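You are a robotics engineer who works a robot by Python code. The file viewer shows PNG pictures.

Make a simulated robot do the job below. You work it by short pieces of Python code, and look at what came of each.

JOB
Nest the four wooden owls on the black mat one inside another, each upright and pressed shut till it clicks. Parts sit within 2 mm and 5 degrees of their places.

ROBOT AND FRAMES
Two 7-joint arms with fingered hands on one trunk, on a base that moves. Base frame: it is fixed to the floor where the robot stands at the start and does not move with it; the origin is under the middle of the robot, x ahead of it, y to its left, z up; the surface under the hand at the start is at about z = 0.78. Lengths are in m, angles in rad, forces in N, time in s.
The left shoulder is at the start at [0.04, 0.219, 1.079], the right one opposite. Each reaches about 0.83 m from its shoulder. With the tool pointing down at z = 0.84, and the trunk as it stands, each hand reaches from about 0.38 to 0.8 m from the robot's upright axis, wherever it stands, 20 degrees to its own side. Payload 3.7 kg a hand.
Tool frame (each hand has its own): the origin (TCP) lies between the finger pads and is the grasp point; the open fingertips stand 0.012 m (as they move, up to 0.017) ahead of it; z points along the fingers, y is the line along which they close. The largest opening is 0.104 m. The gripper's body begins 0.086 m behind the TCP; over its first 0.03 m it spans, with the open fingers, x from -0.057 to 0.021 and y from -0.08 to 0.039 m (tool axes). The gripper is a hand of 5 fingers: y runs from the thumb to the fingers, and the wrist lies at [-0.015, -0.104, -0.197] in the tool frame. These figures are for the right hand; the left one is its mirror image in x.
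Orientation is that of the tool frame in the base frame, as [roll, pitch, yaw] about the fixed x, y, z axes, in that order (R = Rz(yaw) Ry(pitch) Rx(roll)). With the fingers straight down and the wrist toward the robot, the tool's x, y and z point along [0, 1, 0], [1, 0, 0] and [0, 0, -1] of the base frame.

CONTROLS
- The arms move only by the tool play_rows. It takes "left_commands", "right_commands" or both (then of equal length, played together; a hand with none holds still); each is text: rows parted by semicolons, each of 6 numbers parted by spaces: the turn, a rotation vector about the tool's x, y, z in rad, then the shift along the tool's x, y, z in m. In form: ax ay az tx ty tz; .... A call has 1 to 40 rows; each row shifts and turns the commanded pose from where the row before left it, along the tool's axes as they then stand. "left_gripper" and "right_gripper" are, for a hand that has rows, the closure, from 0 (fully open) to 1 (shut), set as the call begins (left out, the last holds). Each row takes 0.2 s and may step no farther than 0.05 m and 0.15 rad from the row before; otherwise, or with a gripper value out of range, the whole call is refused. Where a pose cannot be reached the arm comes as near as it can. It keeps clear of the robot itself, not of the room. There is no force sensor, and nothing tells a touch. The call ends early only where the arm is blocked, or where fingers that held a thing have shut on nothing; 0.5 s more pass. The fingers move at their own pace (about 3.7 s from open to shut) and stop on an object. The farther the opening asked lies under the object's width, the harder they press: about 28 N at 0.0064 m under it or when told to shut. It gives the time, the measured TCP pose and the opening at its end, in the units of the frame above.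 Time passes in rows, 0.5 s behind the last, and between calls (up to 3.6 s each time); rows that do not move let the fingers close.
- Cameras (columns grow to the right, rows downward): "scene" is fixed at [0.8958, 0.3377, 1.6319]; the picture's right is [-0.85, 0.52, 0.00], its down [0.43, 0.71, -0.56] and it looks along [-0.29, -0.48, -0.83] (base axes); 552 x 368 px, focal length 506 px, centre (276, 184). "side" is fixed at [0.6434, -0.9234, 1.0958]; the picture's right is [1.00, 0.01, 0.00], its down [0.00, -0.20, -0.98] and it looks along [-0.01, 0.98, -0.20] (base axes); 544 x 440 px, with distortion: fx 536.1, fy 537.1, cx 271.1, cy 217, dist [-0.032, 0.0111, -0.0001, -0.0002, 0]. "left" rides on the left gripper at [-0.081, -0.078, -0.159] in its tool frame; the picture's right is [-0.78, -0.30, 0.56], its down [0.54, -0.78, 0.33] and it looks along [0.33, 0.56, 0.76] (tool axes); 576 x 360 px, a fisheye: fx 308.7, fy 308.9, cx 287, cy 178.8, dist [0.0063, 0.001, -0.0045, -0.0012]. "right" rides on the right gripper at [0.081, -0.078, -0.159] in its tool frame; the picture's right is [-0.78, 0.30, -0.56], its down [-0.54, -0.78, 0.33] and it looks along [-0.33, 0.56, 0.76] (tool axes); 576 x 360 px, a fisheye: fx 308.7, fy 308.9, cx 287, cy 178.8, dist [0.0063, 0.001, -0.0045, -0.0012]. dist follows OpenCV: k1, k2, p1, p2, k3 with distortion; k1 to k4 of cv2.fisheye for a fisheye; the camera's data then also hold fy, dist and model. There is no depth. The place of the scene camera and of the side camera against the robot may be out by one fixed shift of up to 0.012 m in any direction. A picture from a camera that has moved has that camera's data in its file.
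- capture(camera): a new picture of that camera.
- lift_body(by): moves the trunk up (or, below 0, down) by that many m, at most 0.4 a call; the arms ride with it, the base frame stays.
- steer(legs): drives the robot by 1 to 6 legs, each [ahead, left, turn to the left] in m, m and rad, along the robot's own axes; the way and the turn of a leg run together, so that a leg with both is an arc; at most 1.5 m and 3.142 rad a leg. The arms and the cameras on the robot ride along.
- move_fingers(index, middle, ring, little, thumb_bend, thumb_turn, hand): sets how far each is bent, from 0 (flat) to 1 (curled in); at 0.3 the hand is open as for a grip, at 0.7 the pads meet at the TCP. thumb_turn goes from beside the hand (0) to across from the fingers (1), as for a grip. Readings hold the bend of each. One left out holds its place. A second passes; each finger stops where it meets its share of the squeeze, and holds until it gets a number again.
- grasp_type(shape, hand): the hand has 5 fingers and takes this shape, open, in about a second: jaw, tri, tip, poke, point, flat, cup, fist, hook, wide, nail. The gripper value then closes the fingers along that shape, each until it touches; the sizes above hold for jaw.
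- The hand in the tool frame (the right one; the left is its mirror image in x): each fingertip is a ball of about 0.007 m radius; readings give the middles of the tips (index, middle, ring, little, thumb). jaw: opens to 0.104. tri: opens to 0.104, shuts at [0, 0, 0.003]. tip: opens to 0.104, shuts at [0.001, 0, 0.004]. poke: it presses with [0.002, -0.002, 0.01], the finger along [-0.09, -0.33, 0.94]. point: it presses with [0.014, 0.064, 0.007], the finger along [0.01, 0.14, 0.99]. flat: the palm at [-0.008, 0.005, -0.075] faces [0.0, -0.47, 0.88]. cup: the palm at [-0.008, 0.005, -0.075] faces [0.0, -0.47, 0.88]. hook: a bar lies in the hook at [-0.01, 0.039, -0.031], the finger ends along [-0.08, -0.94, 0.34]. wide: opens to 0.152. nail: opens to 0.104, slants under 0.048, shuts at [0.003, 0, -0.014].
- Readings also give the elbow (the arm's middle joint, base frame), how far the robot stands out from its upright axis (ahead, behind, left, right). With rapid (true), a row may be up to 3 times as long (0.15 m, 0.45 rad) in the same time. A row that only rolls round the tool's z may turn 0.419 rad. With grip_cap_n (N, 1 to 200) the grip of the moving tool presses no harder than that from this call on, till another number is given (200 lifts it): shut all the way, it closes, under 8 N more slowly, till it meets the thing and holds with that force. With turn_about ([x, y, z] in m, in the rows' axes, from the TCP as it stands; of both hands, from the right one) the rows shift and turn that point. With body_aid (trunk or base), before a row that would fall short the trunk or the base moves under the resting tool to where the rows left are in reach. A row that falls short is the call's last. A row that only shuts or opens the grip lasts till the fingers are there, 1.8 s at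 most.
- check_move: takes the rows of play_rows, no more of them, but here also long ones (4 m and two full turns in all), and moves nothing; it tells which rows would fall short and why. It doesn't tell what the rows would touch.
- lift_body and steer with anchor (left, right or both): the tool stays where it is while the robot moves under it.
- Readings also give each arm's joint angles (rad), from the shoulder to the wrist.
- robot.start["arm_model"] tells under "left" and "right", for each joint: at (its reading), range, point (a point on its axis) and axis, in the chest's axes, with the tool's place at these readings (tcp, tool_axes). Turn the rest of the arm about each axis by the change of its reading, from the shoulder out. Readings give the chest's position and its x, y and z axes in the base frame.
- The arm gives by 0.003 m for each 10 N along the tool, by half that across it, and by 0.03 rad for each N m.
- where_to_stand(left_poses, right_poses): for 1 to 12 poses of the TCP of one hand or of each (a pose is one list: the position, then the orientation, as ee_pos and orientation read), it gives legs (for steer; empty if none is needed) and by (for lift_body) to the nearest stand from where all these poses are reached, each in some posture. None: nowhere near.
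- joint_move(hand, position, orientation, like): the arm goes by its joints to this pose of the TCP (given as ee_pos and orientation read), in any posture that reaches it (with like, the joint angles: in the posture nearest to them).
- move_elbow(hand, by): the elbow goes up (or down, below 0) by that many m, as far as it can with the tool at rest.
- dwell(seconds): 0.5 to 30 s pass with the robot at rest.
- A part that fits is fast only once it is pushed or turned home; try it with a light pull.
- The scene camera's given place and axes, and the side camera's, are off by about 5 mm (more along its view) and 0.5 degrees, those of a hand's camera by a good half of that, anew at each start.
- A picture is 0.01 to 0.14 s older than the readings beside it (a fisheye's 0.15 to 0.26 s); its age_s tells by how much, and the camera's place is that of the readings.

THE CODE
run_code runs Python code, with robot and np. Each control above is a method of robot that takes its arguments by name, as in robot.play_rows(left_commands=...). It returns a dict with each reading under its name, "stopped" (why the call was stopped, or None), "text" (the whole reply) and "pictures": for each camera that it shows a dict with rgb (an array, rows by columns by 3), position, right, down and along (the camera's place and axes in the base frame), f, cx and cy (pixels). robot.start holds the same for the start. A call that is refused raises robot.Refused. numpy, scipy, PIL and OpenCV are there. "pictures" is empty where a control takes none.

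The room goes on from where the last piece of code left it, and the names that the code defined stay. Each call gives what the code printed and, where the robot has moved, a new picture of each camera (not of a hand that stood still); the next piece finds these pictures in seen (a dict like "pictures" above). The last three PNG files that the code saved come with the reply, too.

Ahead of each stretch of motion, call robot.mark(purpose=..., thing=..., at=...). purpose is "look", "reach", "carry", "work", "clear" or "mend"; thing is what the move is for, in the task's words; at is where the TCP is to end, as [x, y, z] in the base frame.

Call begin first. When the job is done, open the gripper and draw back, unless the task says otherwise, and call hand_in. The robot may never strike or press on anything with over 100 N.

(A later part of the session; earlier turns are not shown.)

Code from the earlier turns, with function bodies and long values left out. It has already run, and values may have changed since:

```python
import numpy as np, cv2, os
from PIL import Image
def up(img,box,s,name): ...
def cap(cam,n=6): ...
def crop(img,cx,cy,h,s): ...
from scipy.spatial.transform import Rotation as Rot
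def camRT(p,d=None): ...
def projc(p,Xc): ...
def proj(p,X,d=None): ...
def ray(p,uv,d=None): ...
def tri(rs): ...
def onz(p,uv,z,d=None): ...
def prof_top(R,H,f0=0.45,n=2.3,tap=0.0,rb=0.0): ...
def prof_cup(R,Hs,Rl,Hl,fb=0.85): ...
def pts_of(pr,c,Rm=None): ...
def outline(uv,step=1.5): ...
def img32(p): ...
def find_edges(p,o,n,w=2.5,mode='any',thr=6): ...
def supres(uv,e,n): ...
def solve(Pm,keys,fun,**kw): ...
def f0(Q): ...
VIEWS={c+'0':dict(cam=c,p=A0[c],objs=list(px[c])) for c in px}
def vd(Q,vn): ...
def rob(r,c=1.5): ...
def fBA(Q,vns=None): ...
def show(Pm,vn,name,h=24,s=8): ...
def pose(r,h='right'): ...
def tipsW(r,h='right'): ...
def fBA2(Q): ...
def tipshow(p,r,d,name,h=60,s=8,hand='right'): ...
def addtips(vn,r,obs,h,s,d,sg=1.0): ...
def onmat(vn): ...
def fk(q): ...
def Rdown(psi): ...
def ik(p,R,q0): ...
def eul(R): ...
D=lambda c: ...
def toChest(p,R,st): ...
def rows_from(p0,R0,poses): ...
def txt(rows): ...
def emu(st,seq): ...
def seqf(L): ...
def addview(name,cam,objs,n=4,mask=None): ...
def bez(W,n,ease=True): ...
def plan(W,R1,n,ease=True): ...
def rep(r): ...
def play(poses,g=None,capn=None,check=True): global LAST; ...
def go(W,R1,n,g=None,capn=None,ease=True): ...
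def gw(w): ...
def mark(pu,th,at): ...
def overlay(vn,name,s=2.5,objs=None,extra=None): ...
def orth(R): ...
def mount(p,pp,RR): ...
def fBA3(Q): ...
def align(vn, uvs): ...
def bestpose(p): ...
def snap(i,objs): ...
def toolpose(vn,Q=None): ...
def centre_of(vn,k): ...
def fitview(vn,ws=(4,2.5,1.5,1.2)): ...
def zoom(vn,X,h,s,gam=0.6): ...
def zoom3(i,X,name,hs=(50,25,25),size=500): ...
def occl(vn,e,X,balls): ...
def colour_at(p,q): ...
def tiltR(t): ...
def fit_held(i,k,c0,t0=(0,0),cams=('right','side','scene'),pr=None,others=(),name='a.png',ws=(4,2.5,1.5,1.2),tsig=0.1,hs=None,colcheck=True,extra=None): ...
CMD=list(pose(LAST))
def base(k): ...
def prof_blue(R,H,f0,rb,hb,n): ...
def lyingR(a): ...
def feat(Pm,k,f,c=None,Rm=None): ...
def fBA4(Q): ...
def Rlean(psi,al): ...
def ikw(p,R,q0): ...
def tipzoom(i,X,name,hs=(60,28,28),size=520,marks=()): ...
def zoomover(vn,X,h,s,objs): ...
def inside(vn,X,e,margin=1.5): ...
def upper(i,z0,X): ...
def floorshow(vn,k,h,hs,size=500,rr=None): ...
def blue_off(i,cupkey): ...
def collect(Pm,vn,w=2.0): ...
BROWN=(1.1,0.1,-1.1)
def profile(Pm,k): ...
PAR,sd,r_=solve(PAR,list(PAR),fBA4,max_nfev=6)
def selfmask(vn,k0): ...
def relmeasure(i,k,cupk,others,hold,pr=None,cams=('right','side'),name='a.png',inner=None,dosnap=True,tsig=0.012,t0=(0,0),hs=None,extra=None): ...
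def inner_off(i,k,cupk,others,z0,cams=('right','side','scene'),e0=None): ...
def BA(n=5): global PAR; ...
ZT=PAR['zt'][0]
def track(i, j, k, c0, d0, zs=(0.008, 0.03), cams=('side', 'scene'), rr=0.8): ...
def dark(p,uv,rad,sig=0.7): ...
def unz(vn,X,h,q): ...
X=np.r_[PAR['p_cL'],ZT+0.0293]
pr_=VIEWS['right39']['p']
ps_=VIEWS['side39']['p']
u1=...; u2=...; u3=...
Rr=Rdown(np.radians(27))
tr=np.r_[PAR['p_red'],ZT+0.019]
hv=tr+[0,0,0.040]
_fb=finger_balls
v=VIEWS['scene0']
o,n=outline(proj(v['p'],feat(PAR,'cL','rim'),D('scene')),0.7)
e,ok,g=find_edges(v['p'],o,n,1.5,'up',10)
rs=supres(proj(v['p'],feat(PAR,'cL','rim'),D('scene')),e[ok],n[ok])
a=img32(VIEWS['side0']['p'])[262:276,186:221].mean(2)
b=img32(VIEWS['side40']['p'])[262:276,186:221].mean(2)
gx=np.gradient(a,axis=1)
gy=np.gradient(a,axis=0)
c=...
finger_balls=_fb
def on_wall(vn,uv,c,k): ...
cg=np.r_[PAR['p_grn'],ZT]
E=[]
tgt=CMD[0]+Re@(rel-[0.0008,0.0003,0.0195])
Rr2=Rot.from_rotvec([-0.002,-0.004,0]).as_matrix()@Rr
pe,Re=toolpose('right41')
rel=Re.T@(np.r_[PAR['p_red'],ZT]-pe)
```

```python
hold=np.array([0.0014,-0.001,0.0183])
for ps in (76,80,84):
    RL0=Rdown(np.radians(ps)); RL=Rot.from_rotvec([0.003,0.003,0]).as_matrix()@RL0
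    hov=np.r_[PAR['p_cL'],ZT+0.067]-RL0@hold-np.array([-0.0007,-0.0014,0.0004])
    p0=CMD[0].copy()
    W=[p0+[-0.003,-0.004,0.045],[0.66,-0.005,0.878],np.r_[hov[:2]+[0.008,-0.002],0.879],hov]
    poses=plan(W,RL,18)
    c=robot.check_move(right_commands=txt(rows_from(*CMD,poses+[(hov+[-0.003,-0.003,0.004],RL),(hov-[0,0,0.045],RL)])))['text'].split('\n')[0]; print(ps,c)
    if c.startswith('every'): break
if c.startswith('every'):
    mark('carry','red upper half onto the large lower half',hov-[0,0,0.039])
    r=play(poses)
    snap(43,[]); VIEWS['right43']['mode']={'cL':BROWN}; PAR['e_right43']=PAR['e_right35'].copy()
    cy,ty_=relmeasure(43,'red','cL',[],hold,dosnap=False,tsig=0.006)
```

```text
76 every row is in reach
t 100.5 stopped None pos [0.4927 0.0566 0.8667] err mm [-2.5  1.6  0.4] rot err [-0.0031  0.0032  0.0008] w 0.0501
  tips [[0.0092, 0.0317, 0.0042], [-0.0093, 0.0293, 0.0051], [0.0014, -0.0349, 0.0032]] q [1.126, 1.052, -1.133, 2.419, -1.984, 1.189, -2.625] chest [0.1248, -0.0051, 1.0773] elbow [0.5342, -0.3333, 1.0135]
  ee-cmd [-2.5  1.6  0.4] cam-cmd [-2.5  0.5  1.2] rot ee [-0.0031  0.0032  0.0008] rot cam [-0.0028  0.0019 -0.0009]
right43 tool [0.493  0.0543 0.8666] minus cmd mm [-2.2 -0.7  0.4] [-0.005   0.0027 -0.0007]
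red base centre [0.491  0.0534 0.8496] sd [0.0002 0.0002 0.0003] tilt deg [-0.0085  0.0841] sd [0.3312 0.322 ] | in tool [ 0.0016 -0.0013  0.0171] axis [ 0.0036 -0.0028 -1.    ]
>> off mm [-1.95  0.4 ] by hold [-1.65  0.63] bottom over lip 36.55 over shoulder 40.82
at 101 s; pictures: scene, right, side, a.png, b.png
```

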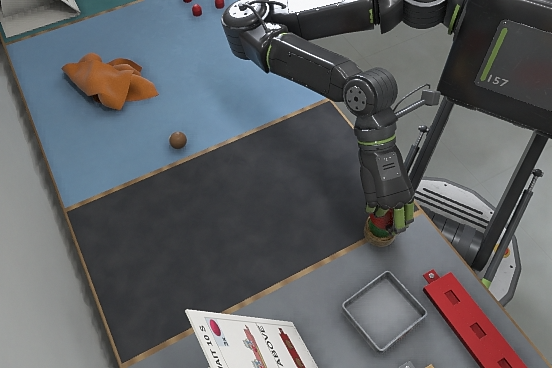

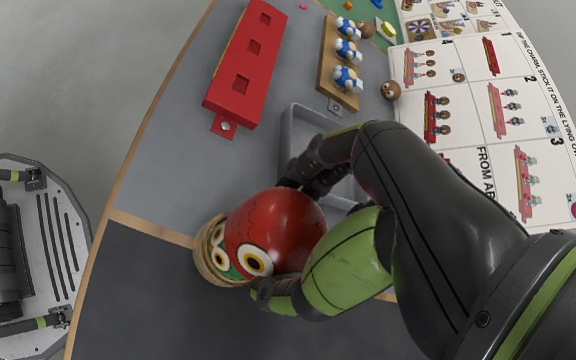

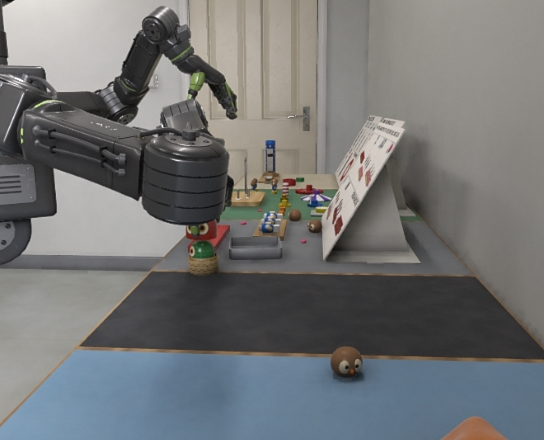

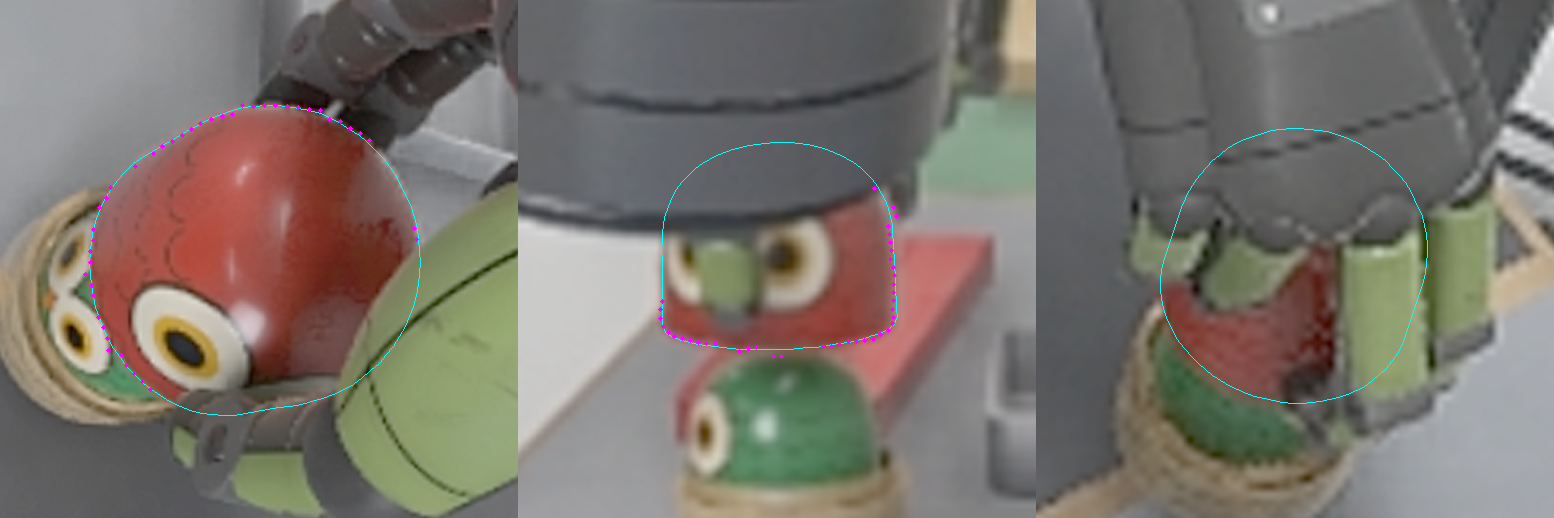

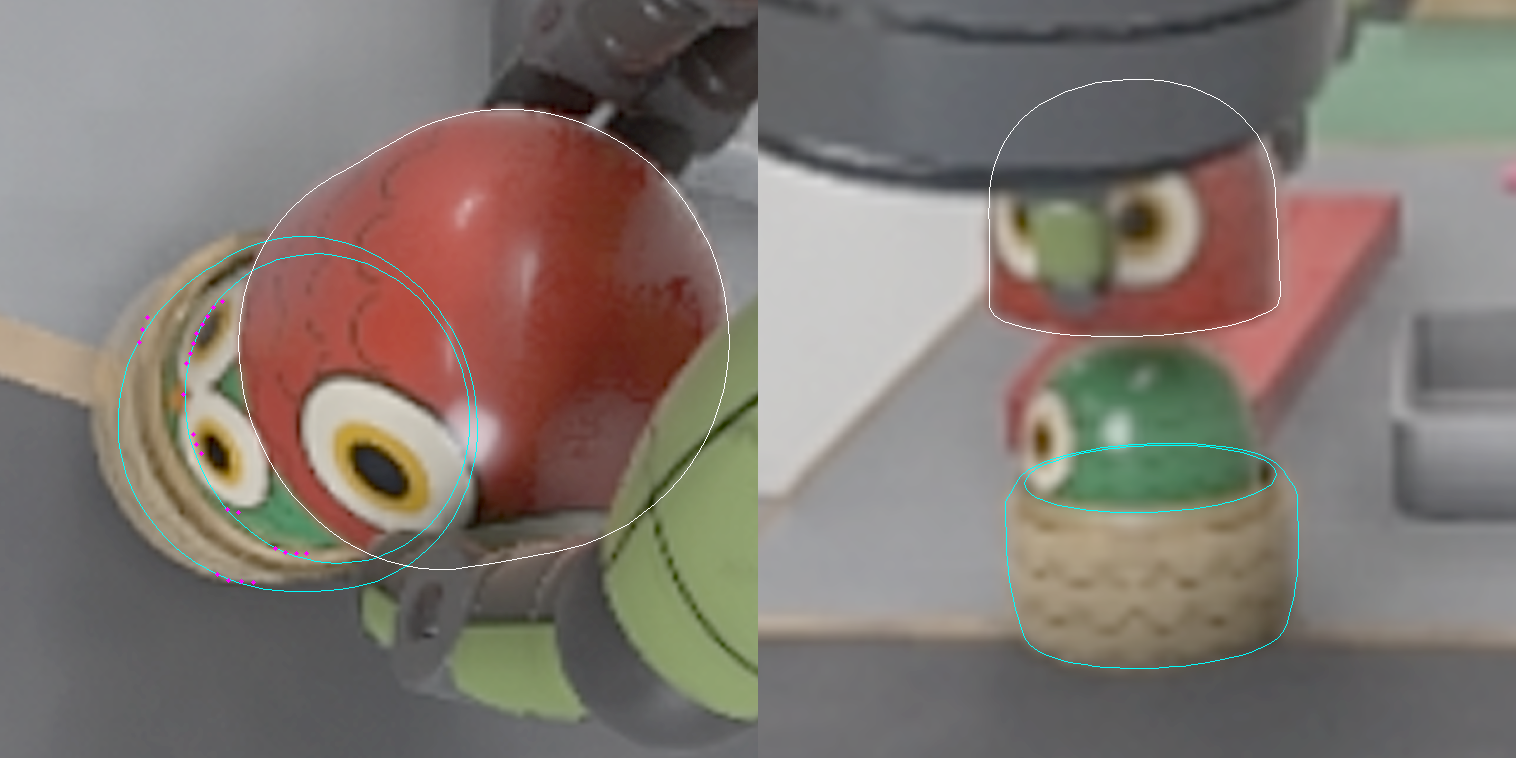

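```python
_prof2=profile
PAR['fbL']=np.array([0.9])
def profile(Pm,k):
    if base(k)=='cL': return prof_cup(*Pm['s_cL'][:4],Pm['fbL'][0])
    return _prof2(Pm,k)
VIEWS['right35']['frozen']=False
for vn in ['right28','right29','right30','right31','right32','right36','right37','right38','right40','right41','right43']: VIEWS[vn]['frozen']=True
for w in (3,1.5):
    for vn in ['right14','right35','right39']: collect(PAR,vn,w)
    VIEWS['right39']['obs']=[o for o in VIEWS['right39']['obs'] if o[1]=='sil']
    Q=solve(PAR,['fbL','s_cL','e_right14','e_right35','e_right39'],lambda Q:np.r_[fBA(Q,['right14','right35','right39','scene0','left0','side0']),(Q['s_cL']-[0.0295,0.0274,0.0267,0.0317,0.0253])/0.0004],max_nfev=10)[0]
    PAR.update(Q)
print(PAR['fbL'],PAR['s_cL'])
def flowfit(i,j,use_cup=True):
    vi,vj='right%s'%i,'right%s'%j; pi,pj=VIEWS[vi]['p'],VIEWS[vj]['p']
    gi,gj=[cv2.cvtColor(p['rgb'],cv2.COLOR_RGB2GRAY) for p in (pi,pj)]
    m=np.zeros_like(gi); cv2.fillPoly(m,[np.array([[95,235],[200,5],[385,5],[385,110],[270,150],[215,195],[180,235]])],255)
    pts=cv2.goodFeaturesToTrack(gi,80,0.02,6,mask=m)[:,0]
    X=np.array([onz(pi,q,ZT+0.01,vd(PAR,vi)) for q in pts]); g=proj(pj,X,vd(PAR,vj)).astype(np.float32)
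    q,st,er=cv2.calcOpticalFlowPyrLK(gi,gj,pts,g.copy(),winSize=(15,15),maxLevel=1,flags=cv2.OPTFLOW_USE_INITIAL_FLOW)
    ok=st[:,0]>0; print('flow minus prediction',np.median((q-g)[ok],0),ok.sum())
    def f(Q): return np.r_[rob((proj(pj,X[ok],vd(Q,vj))-q[ok]).ravel()/0.3),Q['e_'+vj]/np.r_[[0.005]*3,[0.003]*3]]
    Q,sd,r_=solve(PAR,['e_'+vj],f); PAR['e_'+vj]=Q['e_'+vj]; print('res',np.std(r_.fun)*0.3)
    pe,Re=toolpose(vj); print(vj,pe,(pe-CMD[0])*1e3,Rot.from_matrix(Re@CMD[1].T).as_rotvec(),'tool z',Re[:,2])
flowfit(39,43)
VIEWS['right43']['esig']=np.r_[[0.002]*3,[0.002]*3]
pe,Re=toolpose('right43')
cy,ty_=fit_held(43,'red',pe+Re@hold,cams=('right','side'),tsig=0.006)
print('off',(cy[:2]-PAR['p_cL'])*1e3,'by hold',((pe+Re@hold)[:2]-PAR['p_cL'])*1e3,cy[2]-ZT)
Image.fromarray(np.hstack([zoomover('right%d'%i,X,50,5,['cL']) for i in (35,39,43)])).save('b.png')
```

```text
[0.9513] [0.0293 0.0273 0.0268 0.0315 0.0253]
flow minus prediction [-3.7508 -0.9323] 73
res 0.3241196871827517
right43 [0.4955 0.0523 0.8703] [ 0.3116 -2.7675  4.0255] [-0.0045  0.0013 -0.0057] tool z [-0.0043 -0.0015 -1.    ]
red base centre [0.4945 0.0525 0.8502] sd [0.0002 0.0002 0.0003] tilt deg [ 0.0549 -0.0587] sd [0.3353 0.3294] | in tool [0.0009 0.     0.0201] axis [ 0.0046 -0.0037 -1.    ]
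off [ 1.6062 -0.5257] by hold [ 0.9288 -1.3857] 0.06885967340059362
at 101 s; pictures: a.png, b.png
```

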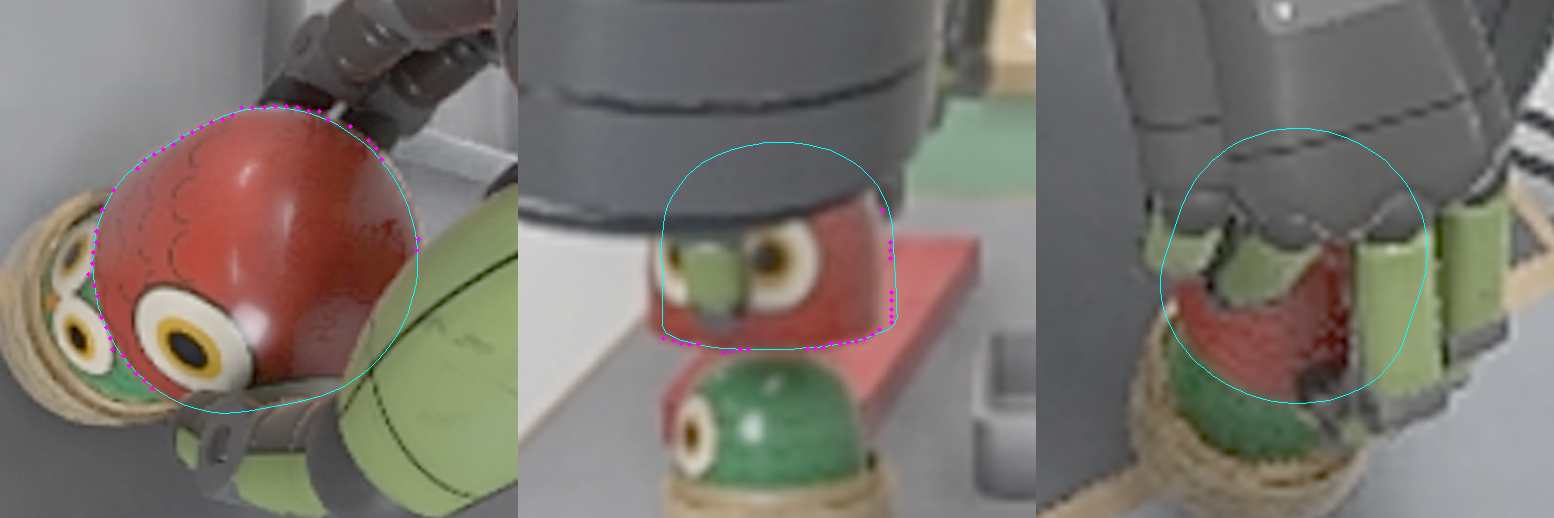

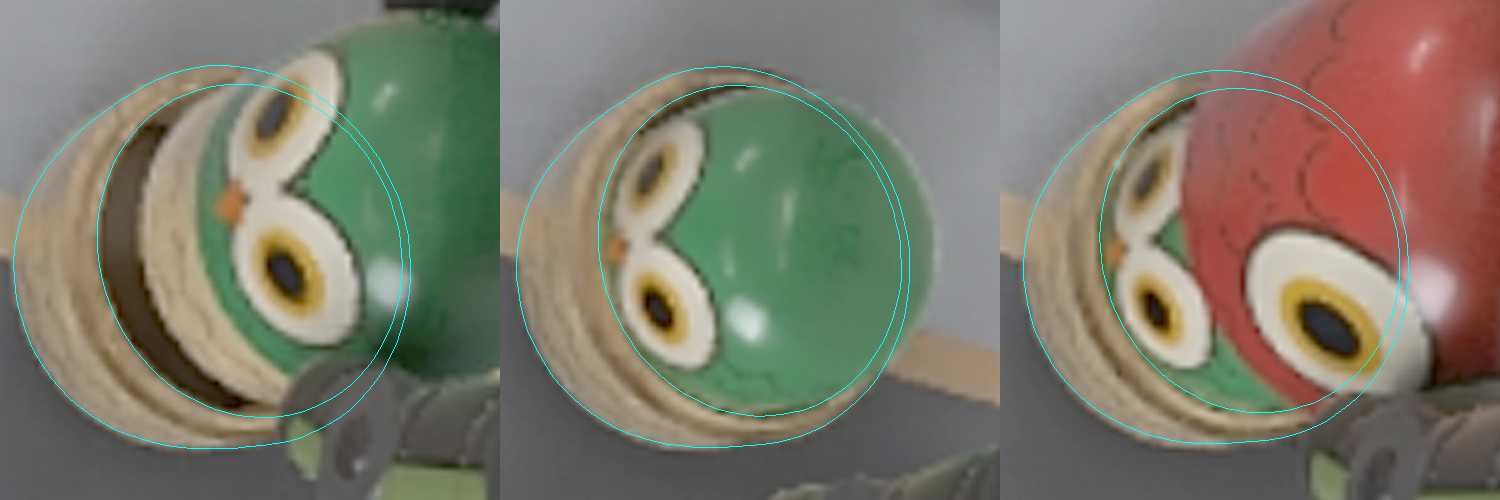

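```python
snap(44,[]); VIEWS['right44']['mode']={'cL':BROWN}; VIEWS['right44']['frozen']=True
for c in ('right','side','scene'):
    a,b=VIEWS[c+'43']['p'],VIEWS[c+'44']['p']; print(c,a['age_s'],b['age_s'],np.abs(cv2.GaussianBlur(a['f32']-b['f32'],(0,0),1)).max())
flowfit(39,44)
pe,Re=toolpose('right44')
cy,ty_=fit_held(44,'red',pe+Re@hold,cams=('right','side'),tsig=0.006)
print('off',(cy[:2]-PAR['p_cL'])*1e3,'by hold',((pe+Re@hold)[:2]-PAR['p_cL'])*1e3,cy[2]-ZT)
Image.fromarray(np.hstack([zoomover('right%d'%i,X,50,5,['cL']) for i in (35,39,44)])).save('b.png')
for i in (35,39): print(i,toolpose('right%d'%i)[0],VIEWS['right%d'%i]['p']['tool'][0],toolpose('right%d'%i)[1][:,2],VIEWS['right%d'%i]['p']['tool'][1][:,2])
```

```text
ee-cmd [-2.5  1.6  0.4] cam-cmd [-2.5  0.5  1.2] rot ee [-0.0031  0.0032  0.0008] rot cam [-0.0028  0.0019 -0.0009]
right 0.199 0.199 2.6576355
side 0.077 0.077 1.5369052
scene 0.08 0.08 1.5693386
flow minus prediction [-3.6435 -2.3934] 73
res 0.315877921623763
right44 [0.4955 0.0523 0.8703] [ 0.2864 -2.7456  4.0361] [-0.0046  0.0012 -0.0058] tool z [-0.0042 -0.0016 -1.    ]
red base centre [0.4945 0.0525 0.8502] sd [0.0002 0.0002 0.0003] tilt deg [ 0.0689 -0.0564] sd [0.3338 0.3292] | in tool [0.0009 0.     0.0201] axis [ 0.0043 -0.004  -1.    ]
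off [ 1.5976 -0.4829] by hold [ 0.9066 -1.3657] 0.06886094390049413
35 [0.493  0.0529 0.8618] [0.4932 0.0554 0.8627] [ 0.0027 -0.0054 -1.    ] [ 0.0027 -0.0029 -1.    ]
39 [0.4936 0.0519 0.8639] [0.4935 0.0549 0.8646] [ 0.0022 -0.0052 -1.    ] [ 0.0026 -0.0021 -1.    ]
at 101 s; pictures: a.png, b.png
```

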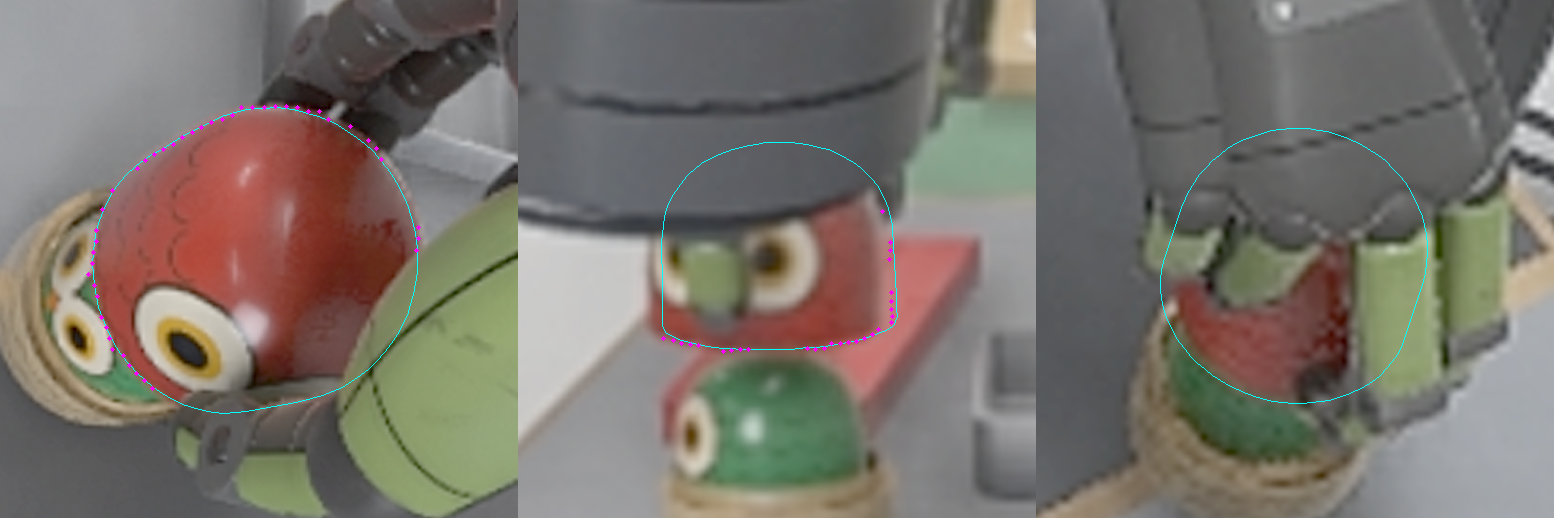

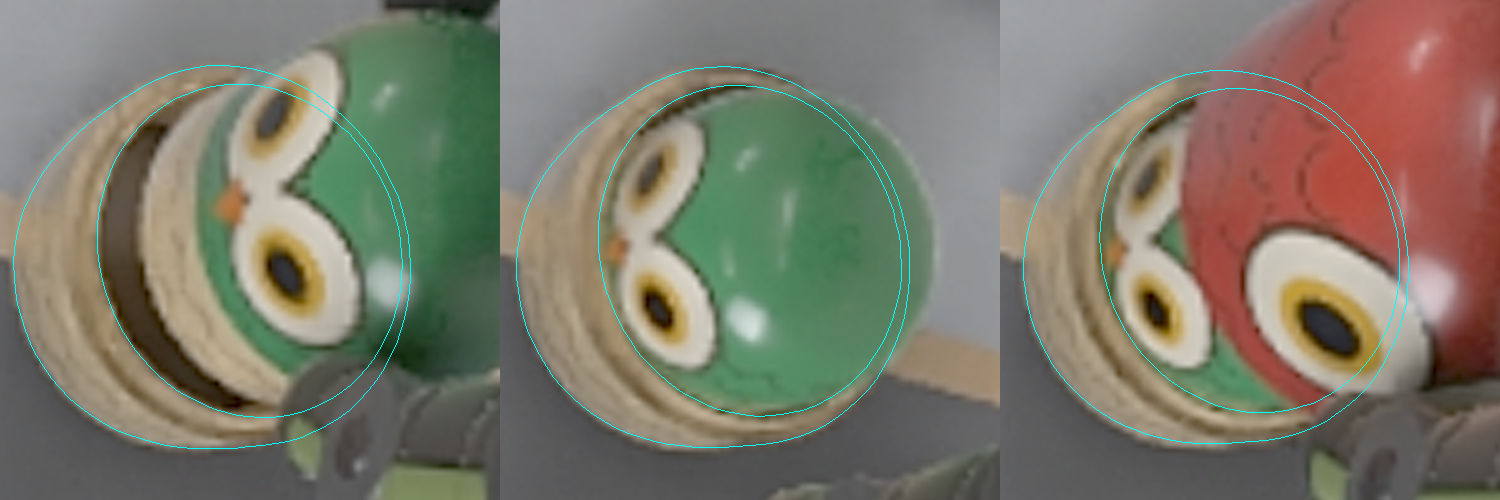

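```python
LAST=robot.dwell(seconds=0.5); rep(LAST)
def meas_red(i):
    snap(i,[]); VIEWS['right%d'%i]['frozen']=True
    flowfit(REF,i); pe,Re=toolpose('right%d'%i)
    c,t=fit_held(i,'red',pe+Re@hold,cams=('right','side'),tsig=0.006)
    print('>> off',(c[:2]-PAR['p_cL'])*1e3,'by hold',((pe+Re@hold)[:2]-PAR['p_cL'])*1e3,'over lip',(c[2]-ZT-PAR['s_cL'][3])*1e3,'over shoulder',(c[2]-ZT-PAR['s_cL'][1])*1e3)
    Image.fromarray(np.hstack([zoomover('right%d'%i,X,63,6,['cL'])[:750,:750],zoomover('side%d'%i,X+[0,0,0.01],31.5,12,['cL'])[:750,:750]])).save('b.png')
    return c
REF=35
cy=meas_red(45)
```

```text
t 101.0 stopped None pos [0.4929 0.0565 0.8669] err mm [-2.3  1.5  0.6] rot err [-0.0029  0.0042 -0.0002] w 0.0501
  tips [[0.0092, 0.0317, 0.0042], [-0.0093, 0.0293, 0.0051], [0.0014, -0.0349, 0.0032]] q [1.126, 1.052, -1.133, 2.419, -1.983, 1.187, -2.625] chest [0.1248, -0.0051, 1.0773] elbow [0.5318, -0.3356, 1.0119]
  ee-cmd [-2.3  1.5  0.6] cam-cmd [-2.3  0.2  1.3] rot ee [-0.0029  0.0042 -0.0002] rot cam [-0.0024  0.0027 -0.0016]
flow minus prediction [ 1.9156 -2.7115] 69
res 0.28285767169163567
right45 [0.4938 0.0541 0.8639] [-1.4098 -0.9261 -2.3707] [-0.0068  0.0055  0.002 ] tool z [-0.0085 -0.0038 -1.    ]
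red base centre [0.491  0.0521 0.8493] sd [0.0002 0.0002 0.0003] tilt deg [0.0267 0.0983] sd [0.3292 0.3227] | in tool [ 0.0022 -0.0026  0.0146] axis [ 0.0056 -0.0058 -1.    ]
>> off [-1.9596 -0.9391] by hold [-0.864   0.4005] over lip 36.45696403341943 over shoulder 40.68032428539363
at 101 s; pictures: scene, side, a.png, b.png
```

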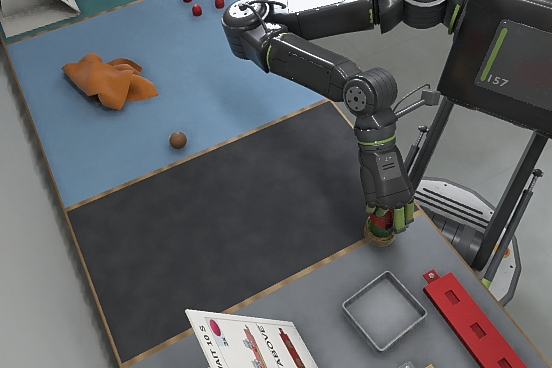

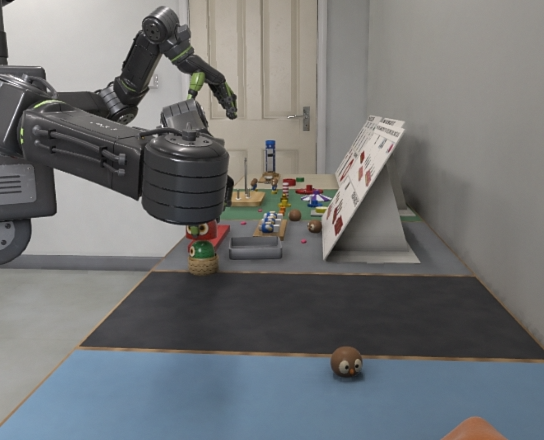

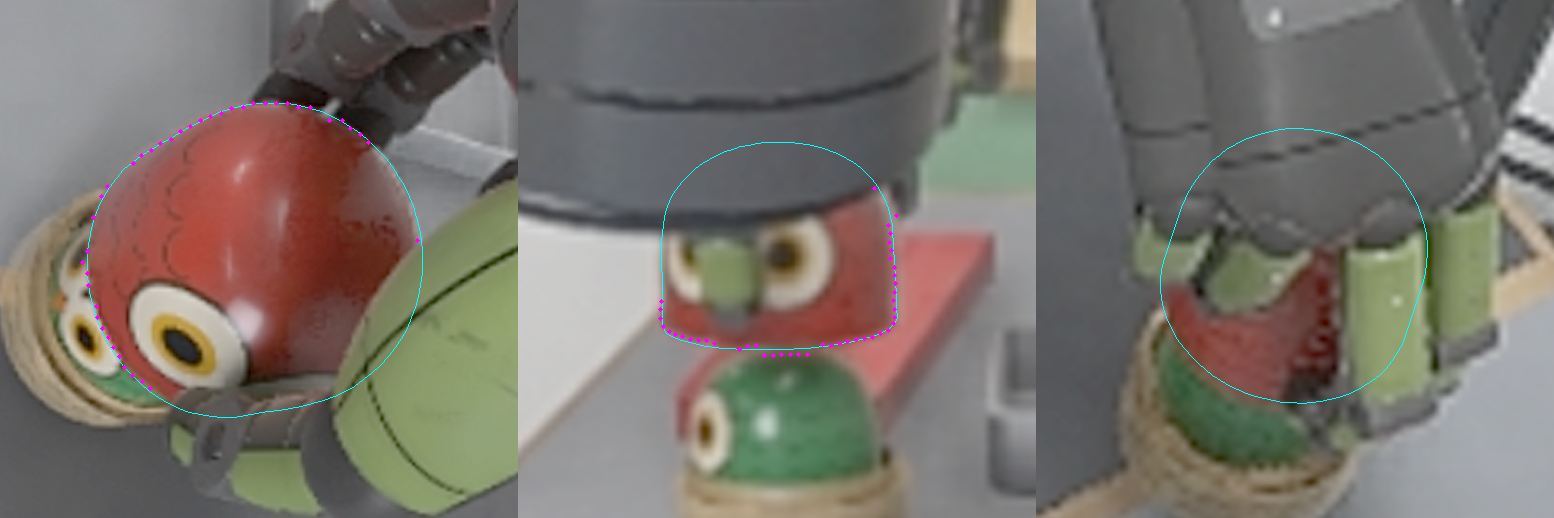

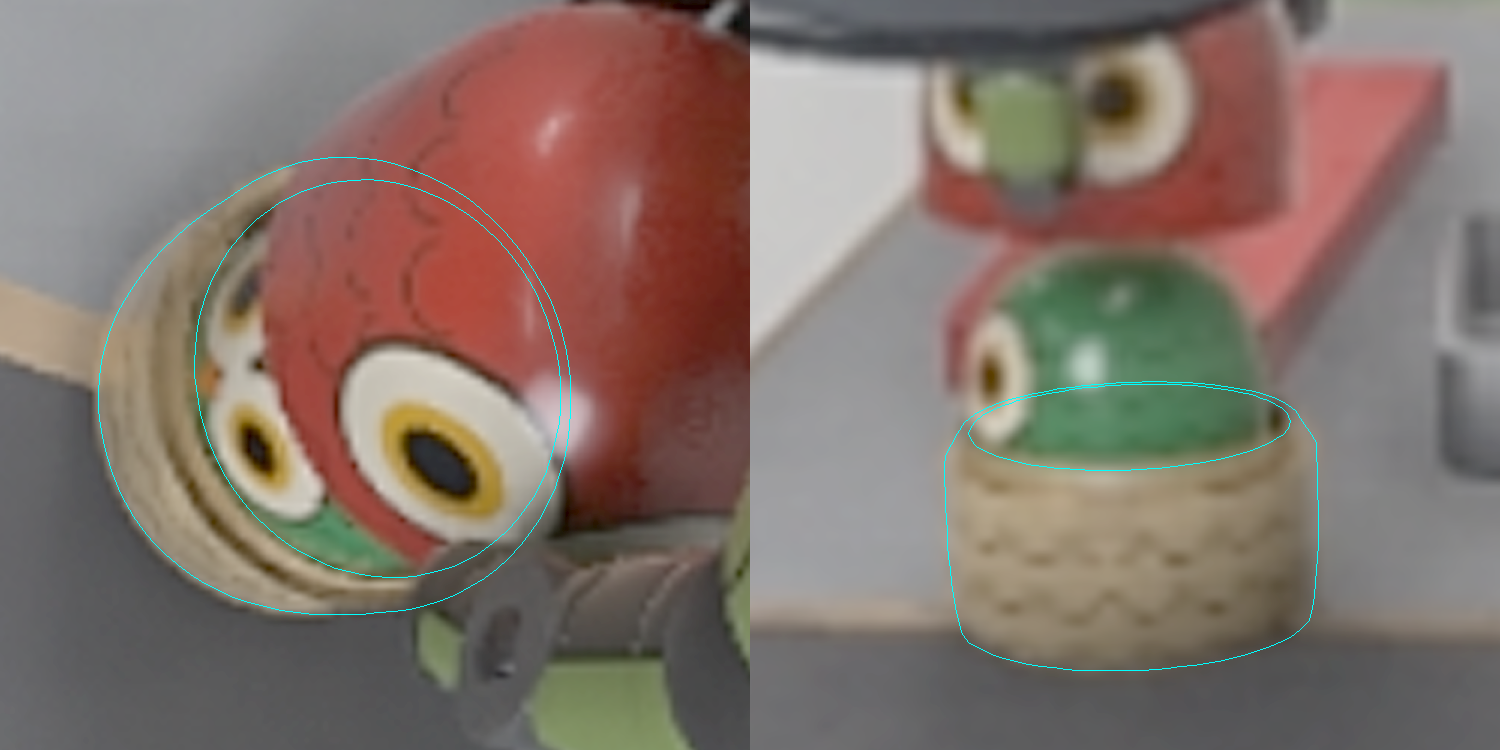

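```python
c45=cy.copy()
RL=Rot.from_rotvec([0.002,-0.005,0]).as_matrix()@CMD[1]
tgt=CMD[0]+[0.0014,0.0014,-0.0335]
poses=plan([np.r_[tgt[:2],CMD[0][2]-0.006],tgt],RL,8)
r=play(poses+poses[-1:])
REF=36
cy=meas_red(46)
```

```text
t 103.1 stopped None pos [0.4957 0.0566 0.8335] err mm [-0.9  0.2  0.7] rot err [-0.003  -0.0006  0.0007] w 0.0496
  tips [[0.0092, 0.0317, 0.0042], [-0.0093, 0.0293, 0.0051], [0.0014, -0.0349, 0.0032]] q [1.058, 1.059, -1.204, 2.4, -2.107, 1.112, -2.63] chest [0.1247, -0.0052, 1.0778] elbow [0.5263, -0.3353, 1.004]
  ee-cmd [-0.9  0.2  0.7] cam-cmd [-0.7  0.8  0.5] rot ee [-0.003  -0.0006  0.0007] rot cam [-0.002  -0.0025 -0.0007]
flow minus prediction [ 0.4869 -2.3744] 70
res 0.3508598797661017
right46 [0.4965 0.055  0.8323] [-0.1247 -1.4156 -0.4557] [-0.0065  0.0016 -0.0016] tool z [ 0.0004 -0.0015 -1.    ]
red base centre [0.4948 0.0541 0.8148] sd [0.0002 0.0002 0.0003] tilt deg [ 0.117  -0.0467] sd [0.3323 0.3295] | in tool [ 0.0014 -0.0012  0.0175] axis [-0.0005 -0.0035 -1.    ]
>> off [1.8937 1.141 ] by hold [1.9823 1.3594] over lip 1.9228533302541804 over shoulder 6.146213582228371
at 103 s; pictures: scene, right, side, a.png, b.png
```

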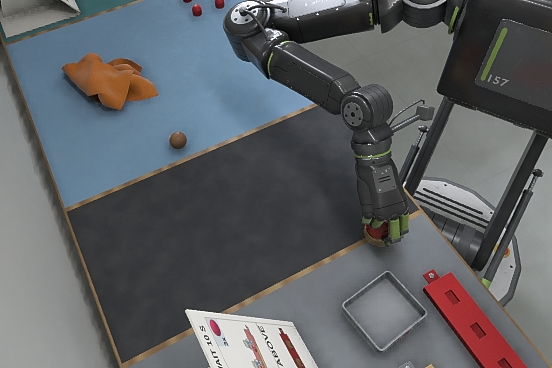

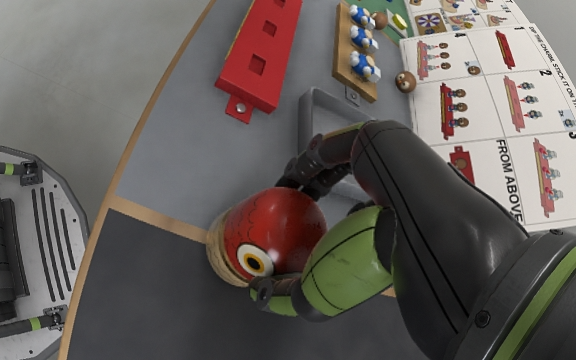

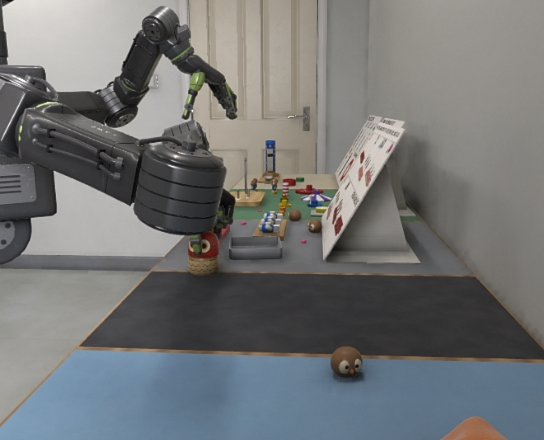

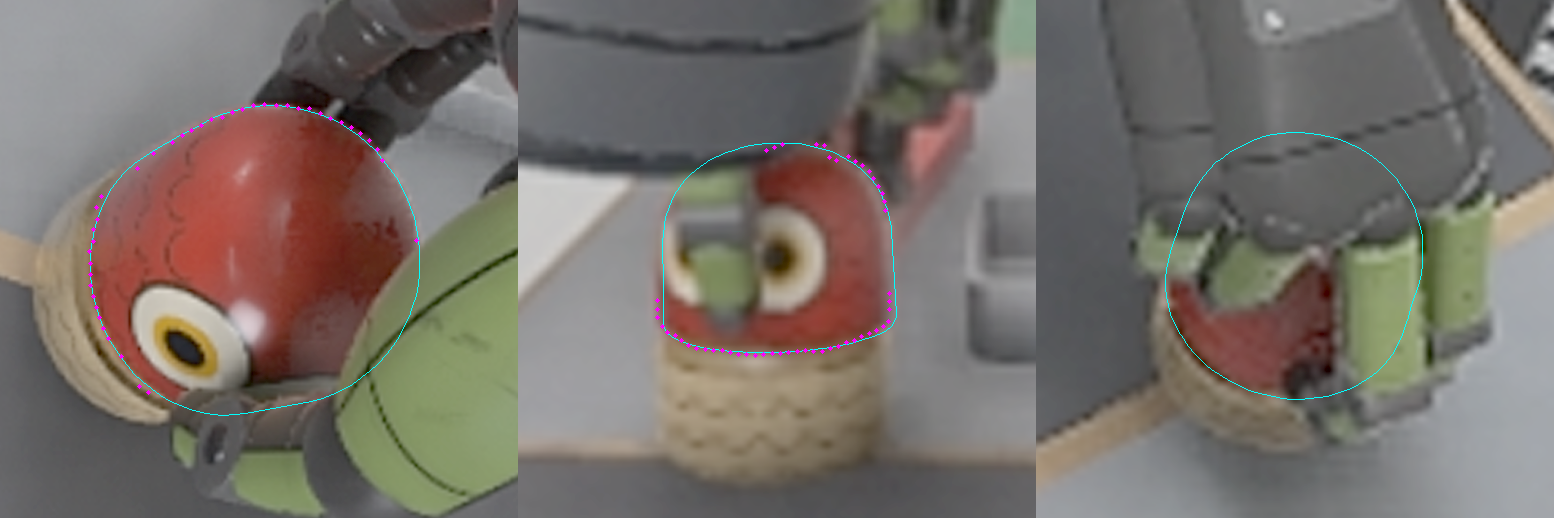

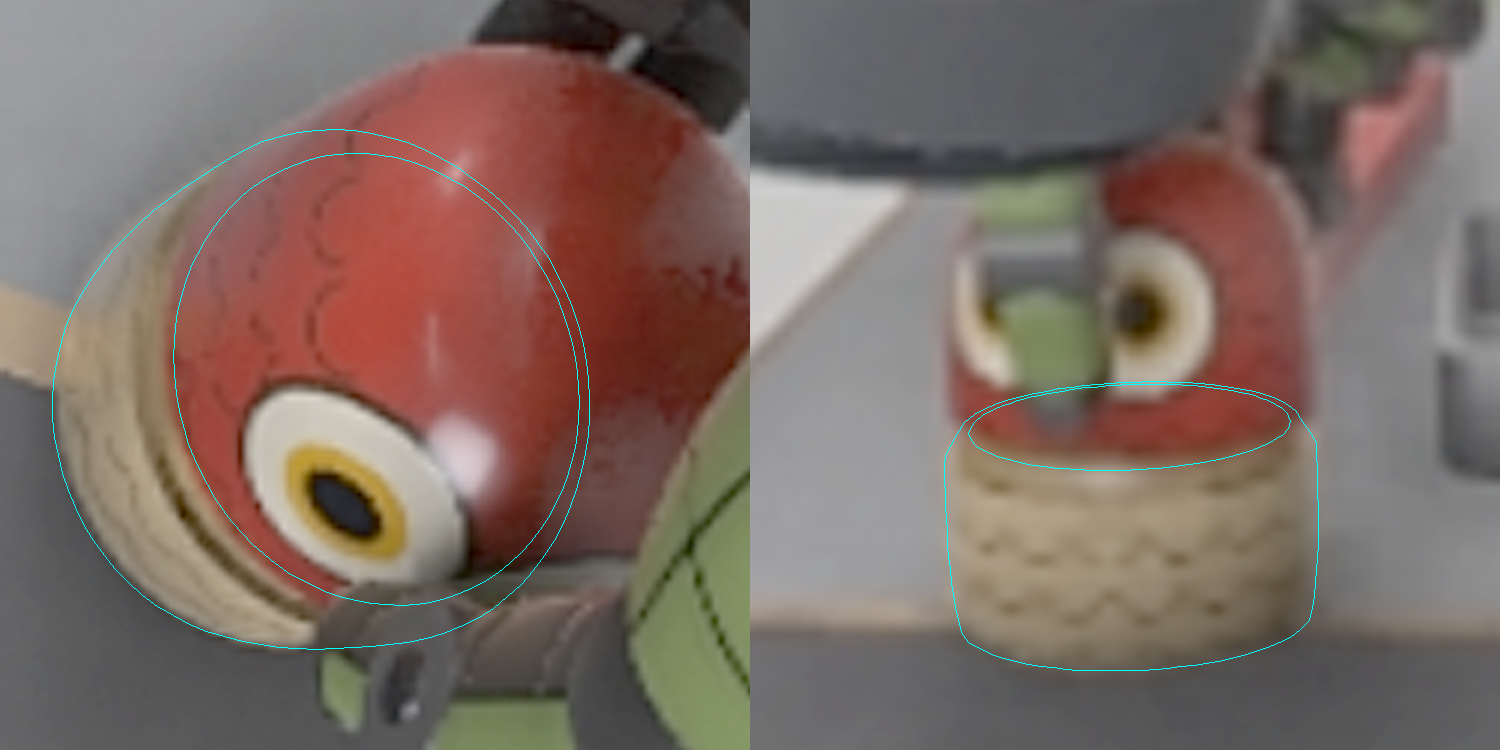

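```python
hold=np.array([0.0014,-0.0012,0.0177])
VIEWS['right46']['mode']={'cL':BROWN}; VIEWS['right46']['esig']=np.r_[[0.002]*3,[0.0012]*3]
cy,ty_=relmeasure(46,'red','cL',[],hold,dosnap=False,tsig=0.006)
for i in (45,46):
    p=VIEWS['side%d'%i]['p']; c0=proj(p,X+[0,0,0.01],D('side'))[0]-31.5
    u=c0+np.array({45:(1110-750,98),46:(1135-750,313)}[i])/12
    for it in range(3): u=dark(p,u,3,0.5)
    t,v=ray(p,u,D('side')); print(i,u,t+v*(0.0245-t[1])/v[1])
```

```text
right46 tool [0.496  0.0542 0.8321] minus cmd mm [-0.6 -2.2 -0.7] [-0.004  -0.001  -0.0003]
red base centre [0.4941 0.053  0.8152] sd [0.0002 0.0002 0.0003] tilt deg [0.1197 0.0019] sd [0.3294 0.3276] | in tool [ 0.0017 -0.0017  0.0169] axis [-0.0032 -0.0003 -1.    ]
>> off mm [1.14 0.02] by hold [1.51 0.43] bottom over lip 2.37 over shoulder 6.59
45 [201.4235 227.7564] [0.4964 0.0245 0.8719]
46 [203.5383 245.4774] [0.4992 0.0245 0.8386]
at 103 s; pictures: a.png, b.png
```

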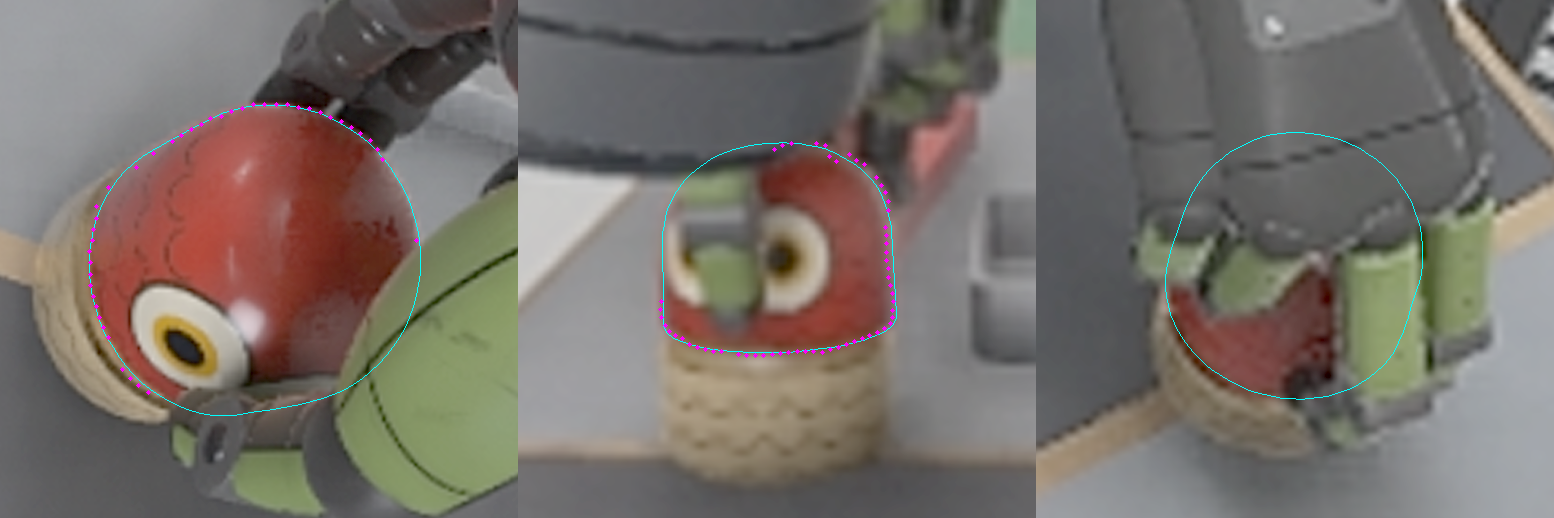

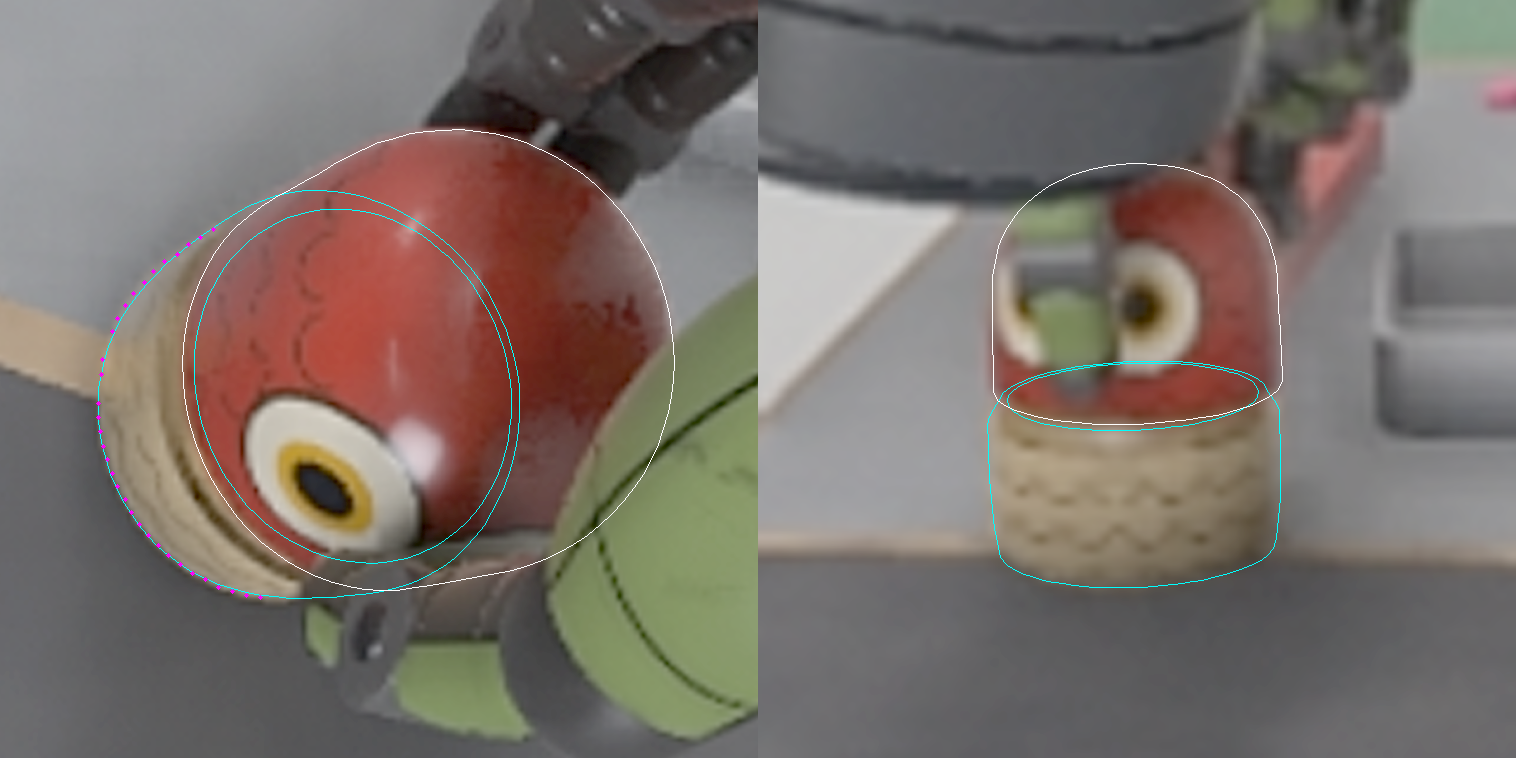

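```python
tgt=CMD[0]+[-0.0009,-0.0001,-0.0086]
mark('work','red upper half, pressed shut',tgt)
r=go([np.r_[tgt[:2],CMD[0][2]-0.0005],np.r_[tgt[:2],CMD[0][2]-0.002],tgt],None,7,capn=14)
snap(47,[]); VIEWS['right47']['mode']={'cL':BROWN}; VIEWS['right47']['esig']=np.r_[[0.002]*3,[0.0012]*3]; PAR['e_right47']=PAR['e_right46'].copy()
cy,ty_=relmeasure(47,'red','cL',[],hold,dosnap=False,tsig=0.02)
def pupil(i,u):
    p=VIEWS['side%d'%i]['p']; u=np.array(u,float)
    for it in range(4): u=dark(p,u,3,0.5)
    t,v=ray(p,u,D('side')); Y=t+v*(0.0245-t[1])/v[1]; print('pupil',i,u,Y); return u
u=pupil(47,(203.2,248.6))
```

```text
t 104.6 stopped None pos [0.495  0.0559 0.8261] err mm [-0.7 -0.4  1.9] rot err [-0.001  -0.0011  0.0017] w 0.0491
  tips [[0.0092, 0.0317, 0.0042], [-0.0082, 0.0305, 0.0044], [0.0006, -0.035, 0.0026]] q [1.037, 1.065, -1.213, 2.4, -2.131, 1.093, -2.632] chest [0.1244, -0.0051, 1.0778] elbow [0.5252, -0.3405, 0.9984]
  ee-cmd [-0.7 -0.4  1.9] cam-cmd [-1.5 -0.5  2.5] rot ee [-0.001  -0.0011  0.0017] rot cam [ 0.0005 -0.0026 -0.0005]
right47 tool [0.4953 0.0535 0.8251] minus cmd mm [-0.4 -2.9  1. ] [-0.0017 -0.0015  0.0005]
red base centre [0.4928 0.0519 0.8098] sd [0.0003 0.0002 0.0004] tilt deg [0.6854 0.1008] sd [0.8096 0.7606] | in tool [ 0.002  -0.0022  0.0153] axis [-0.0072 -0.0071 -0.9999]
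>> off mm [-0.07 -1.1 ] by hold [ 0.78 -0.3 ] bottom over lip -3.07 over shoulder 1.16
pupil 47 [202.8983 249.0109] [0.4978 0.0245 0.8319]
at 105 s; pictures: scene, right, side, a.png, b.png
```

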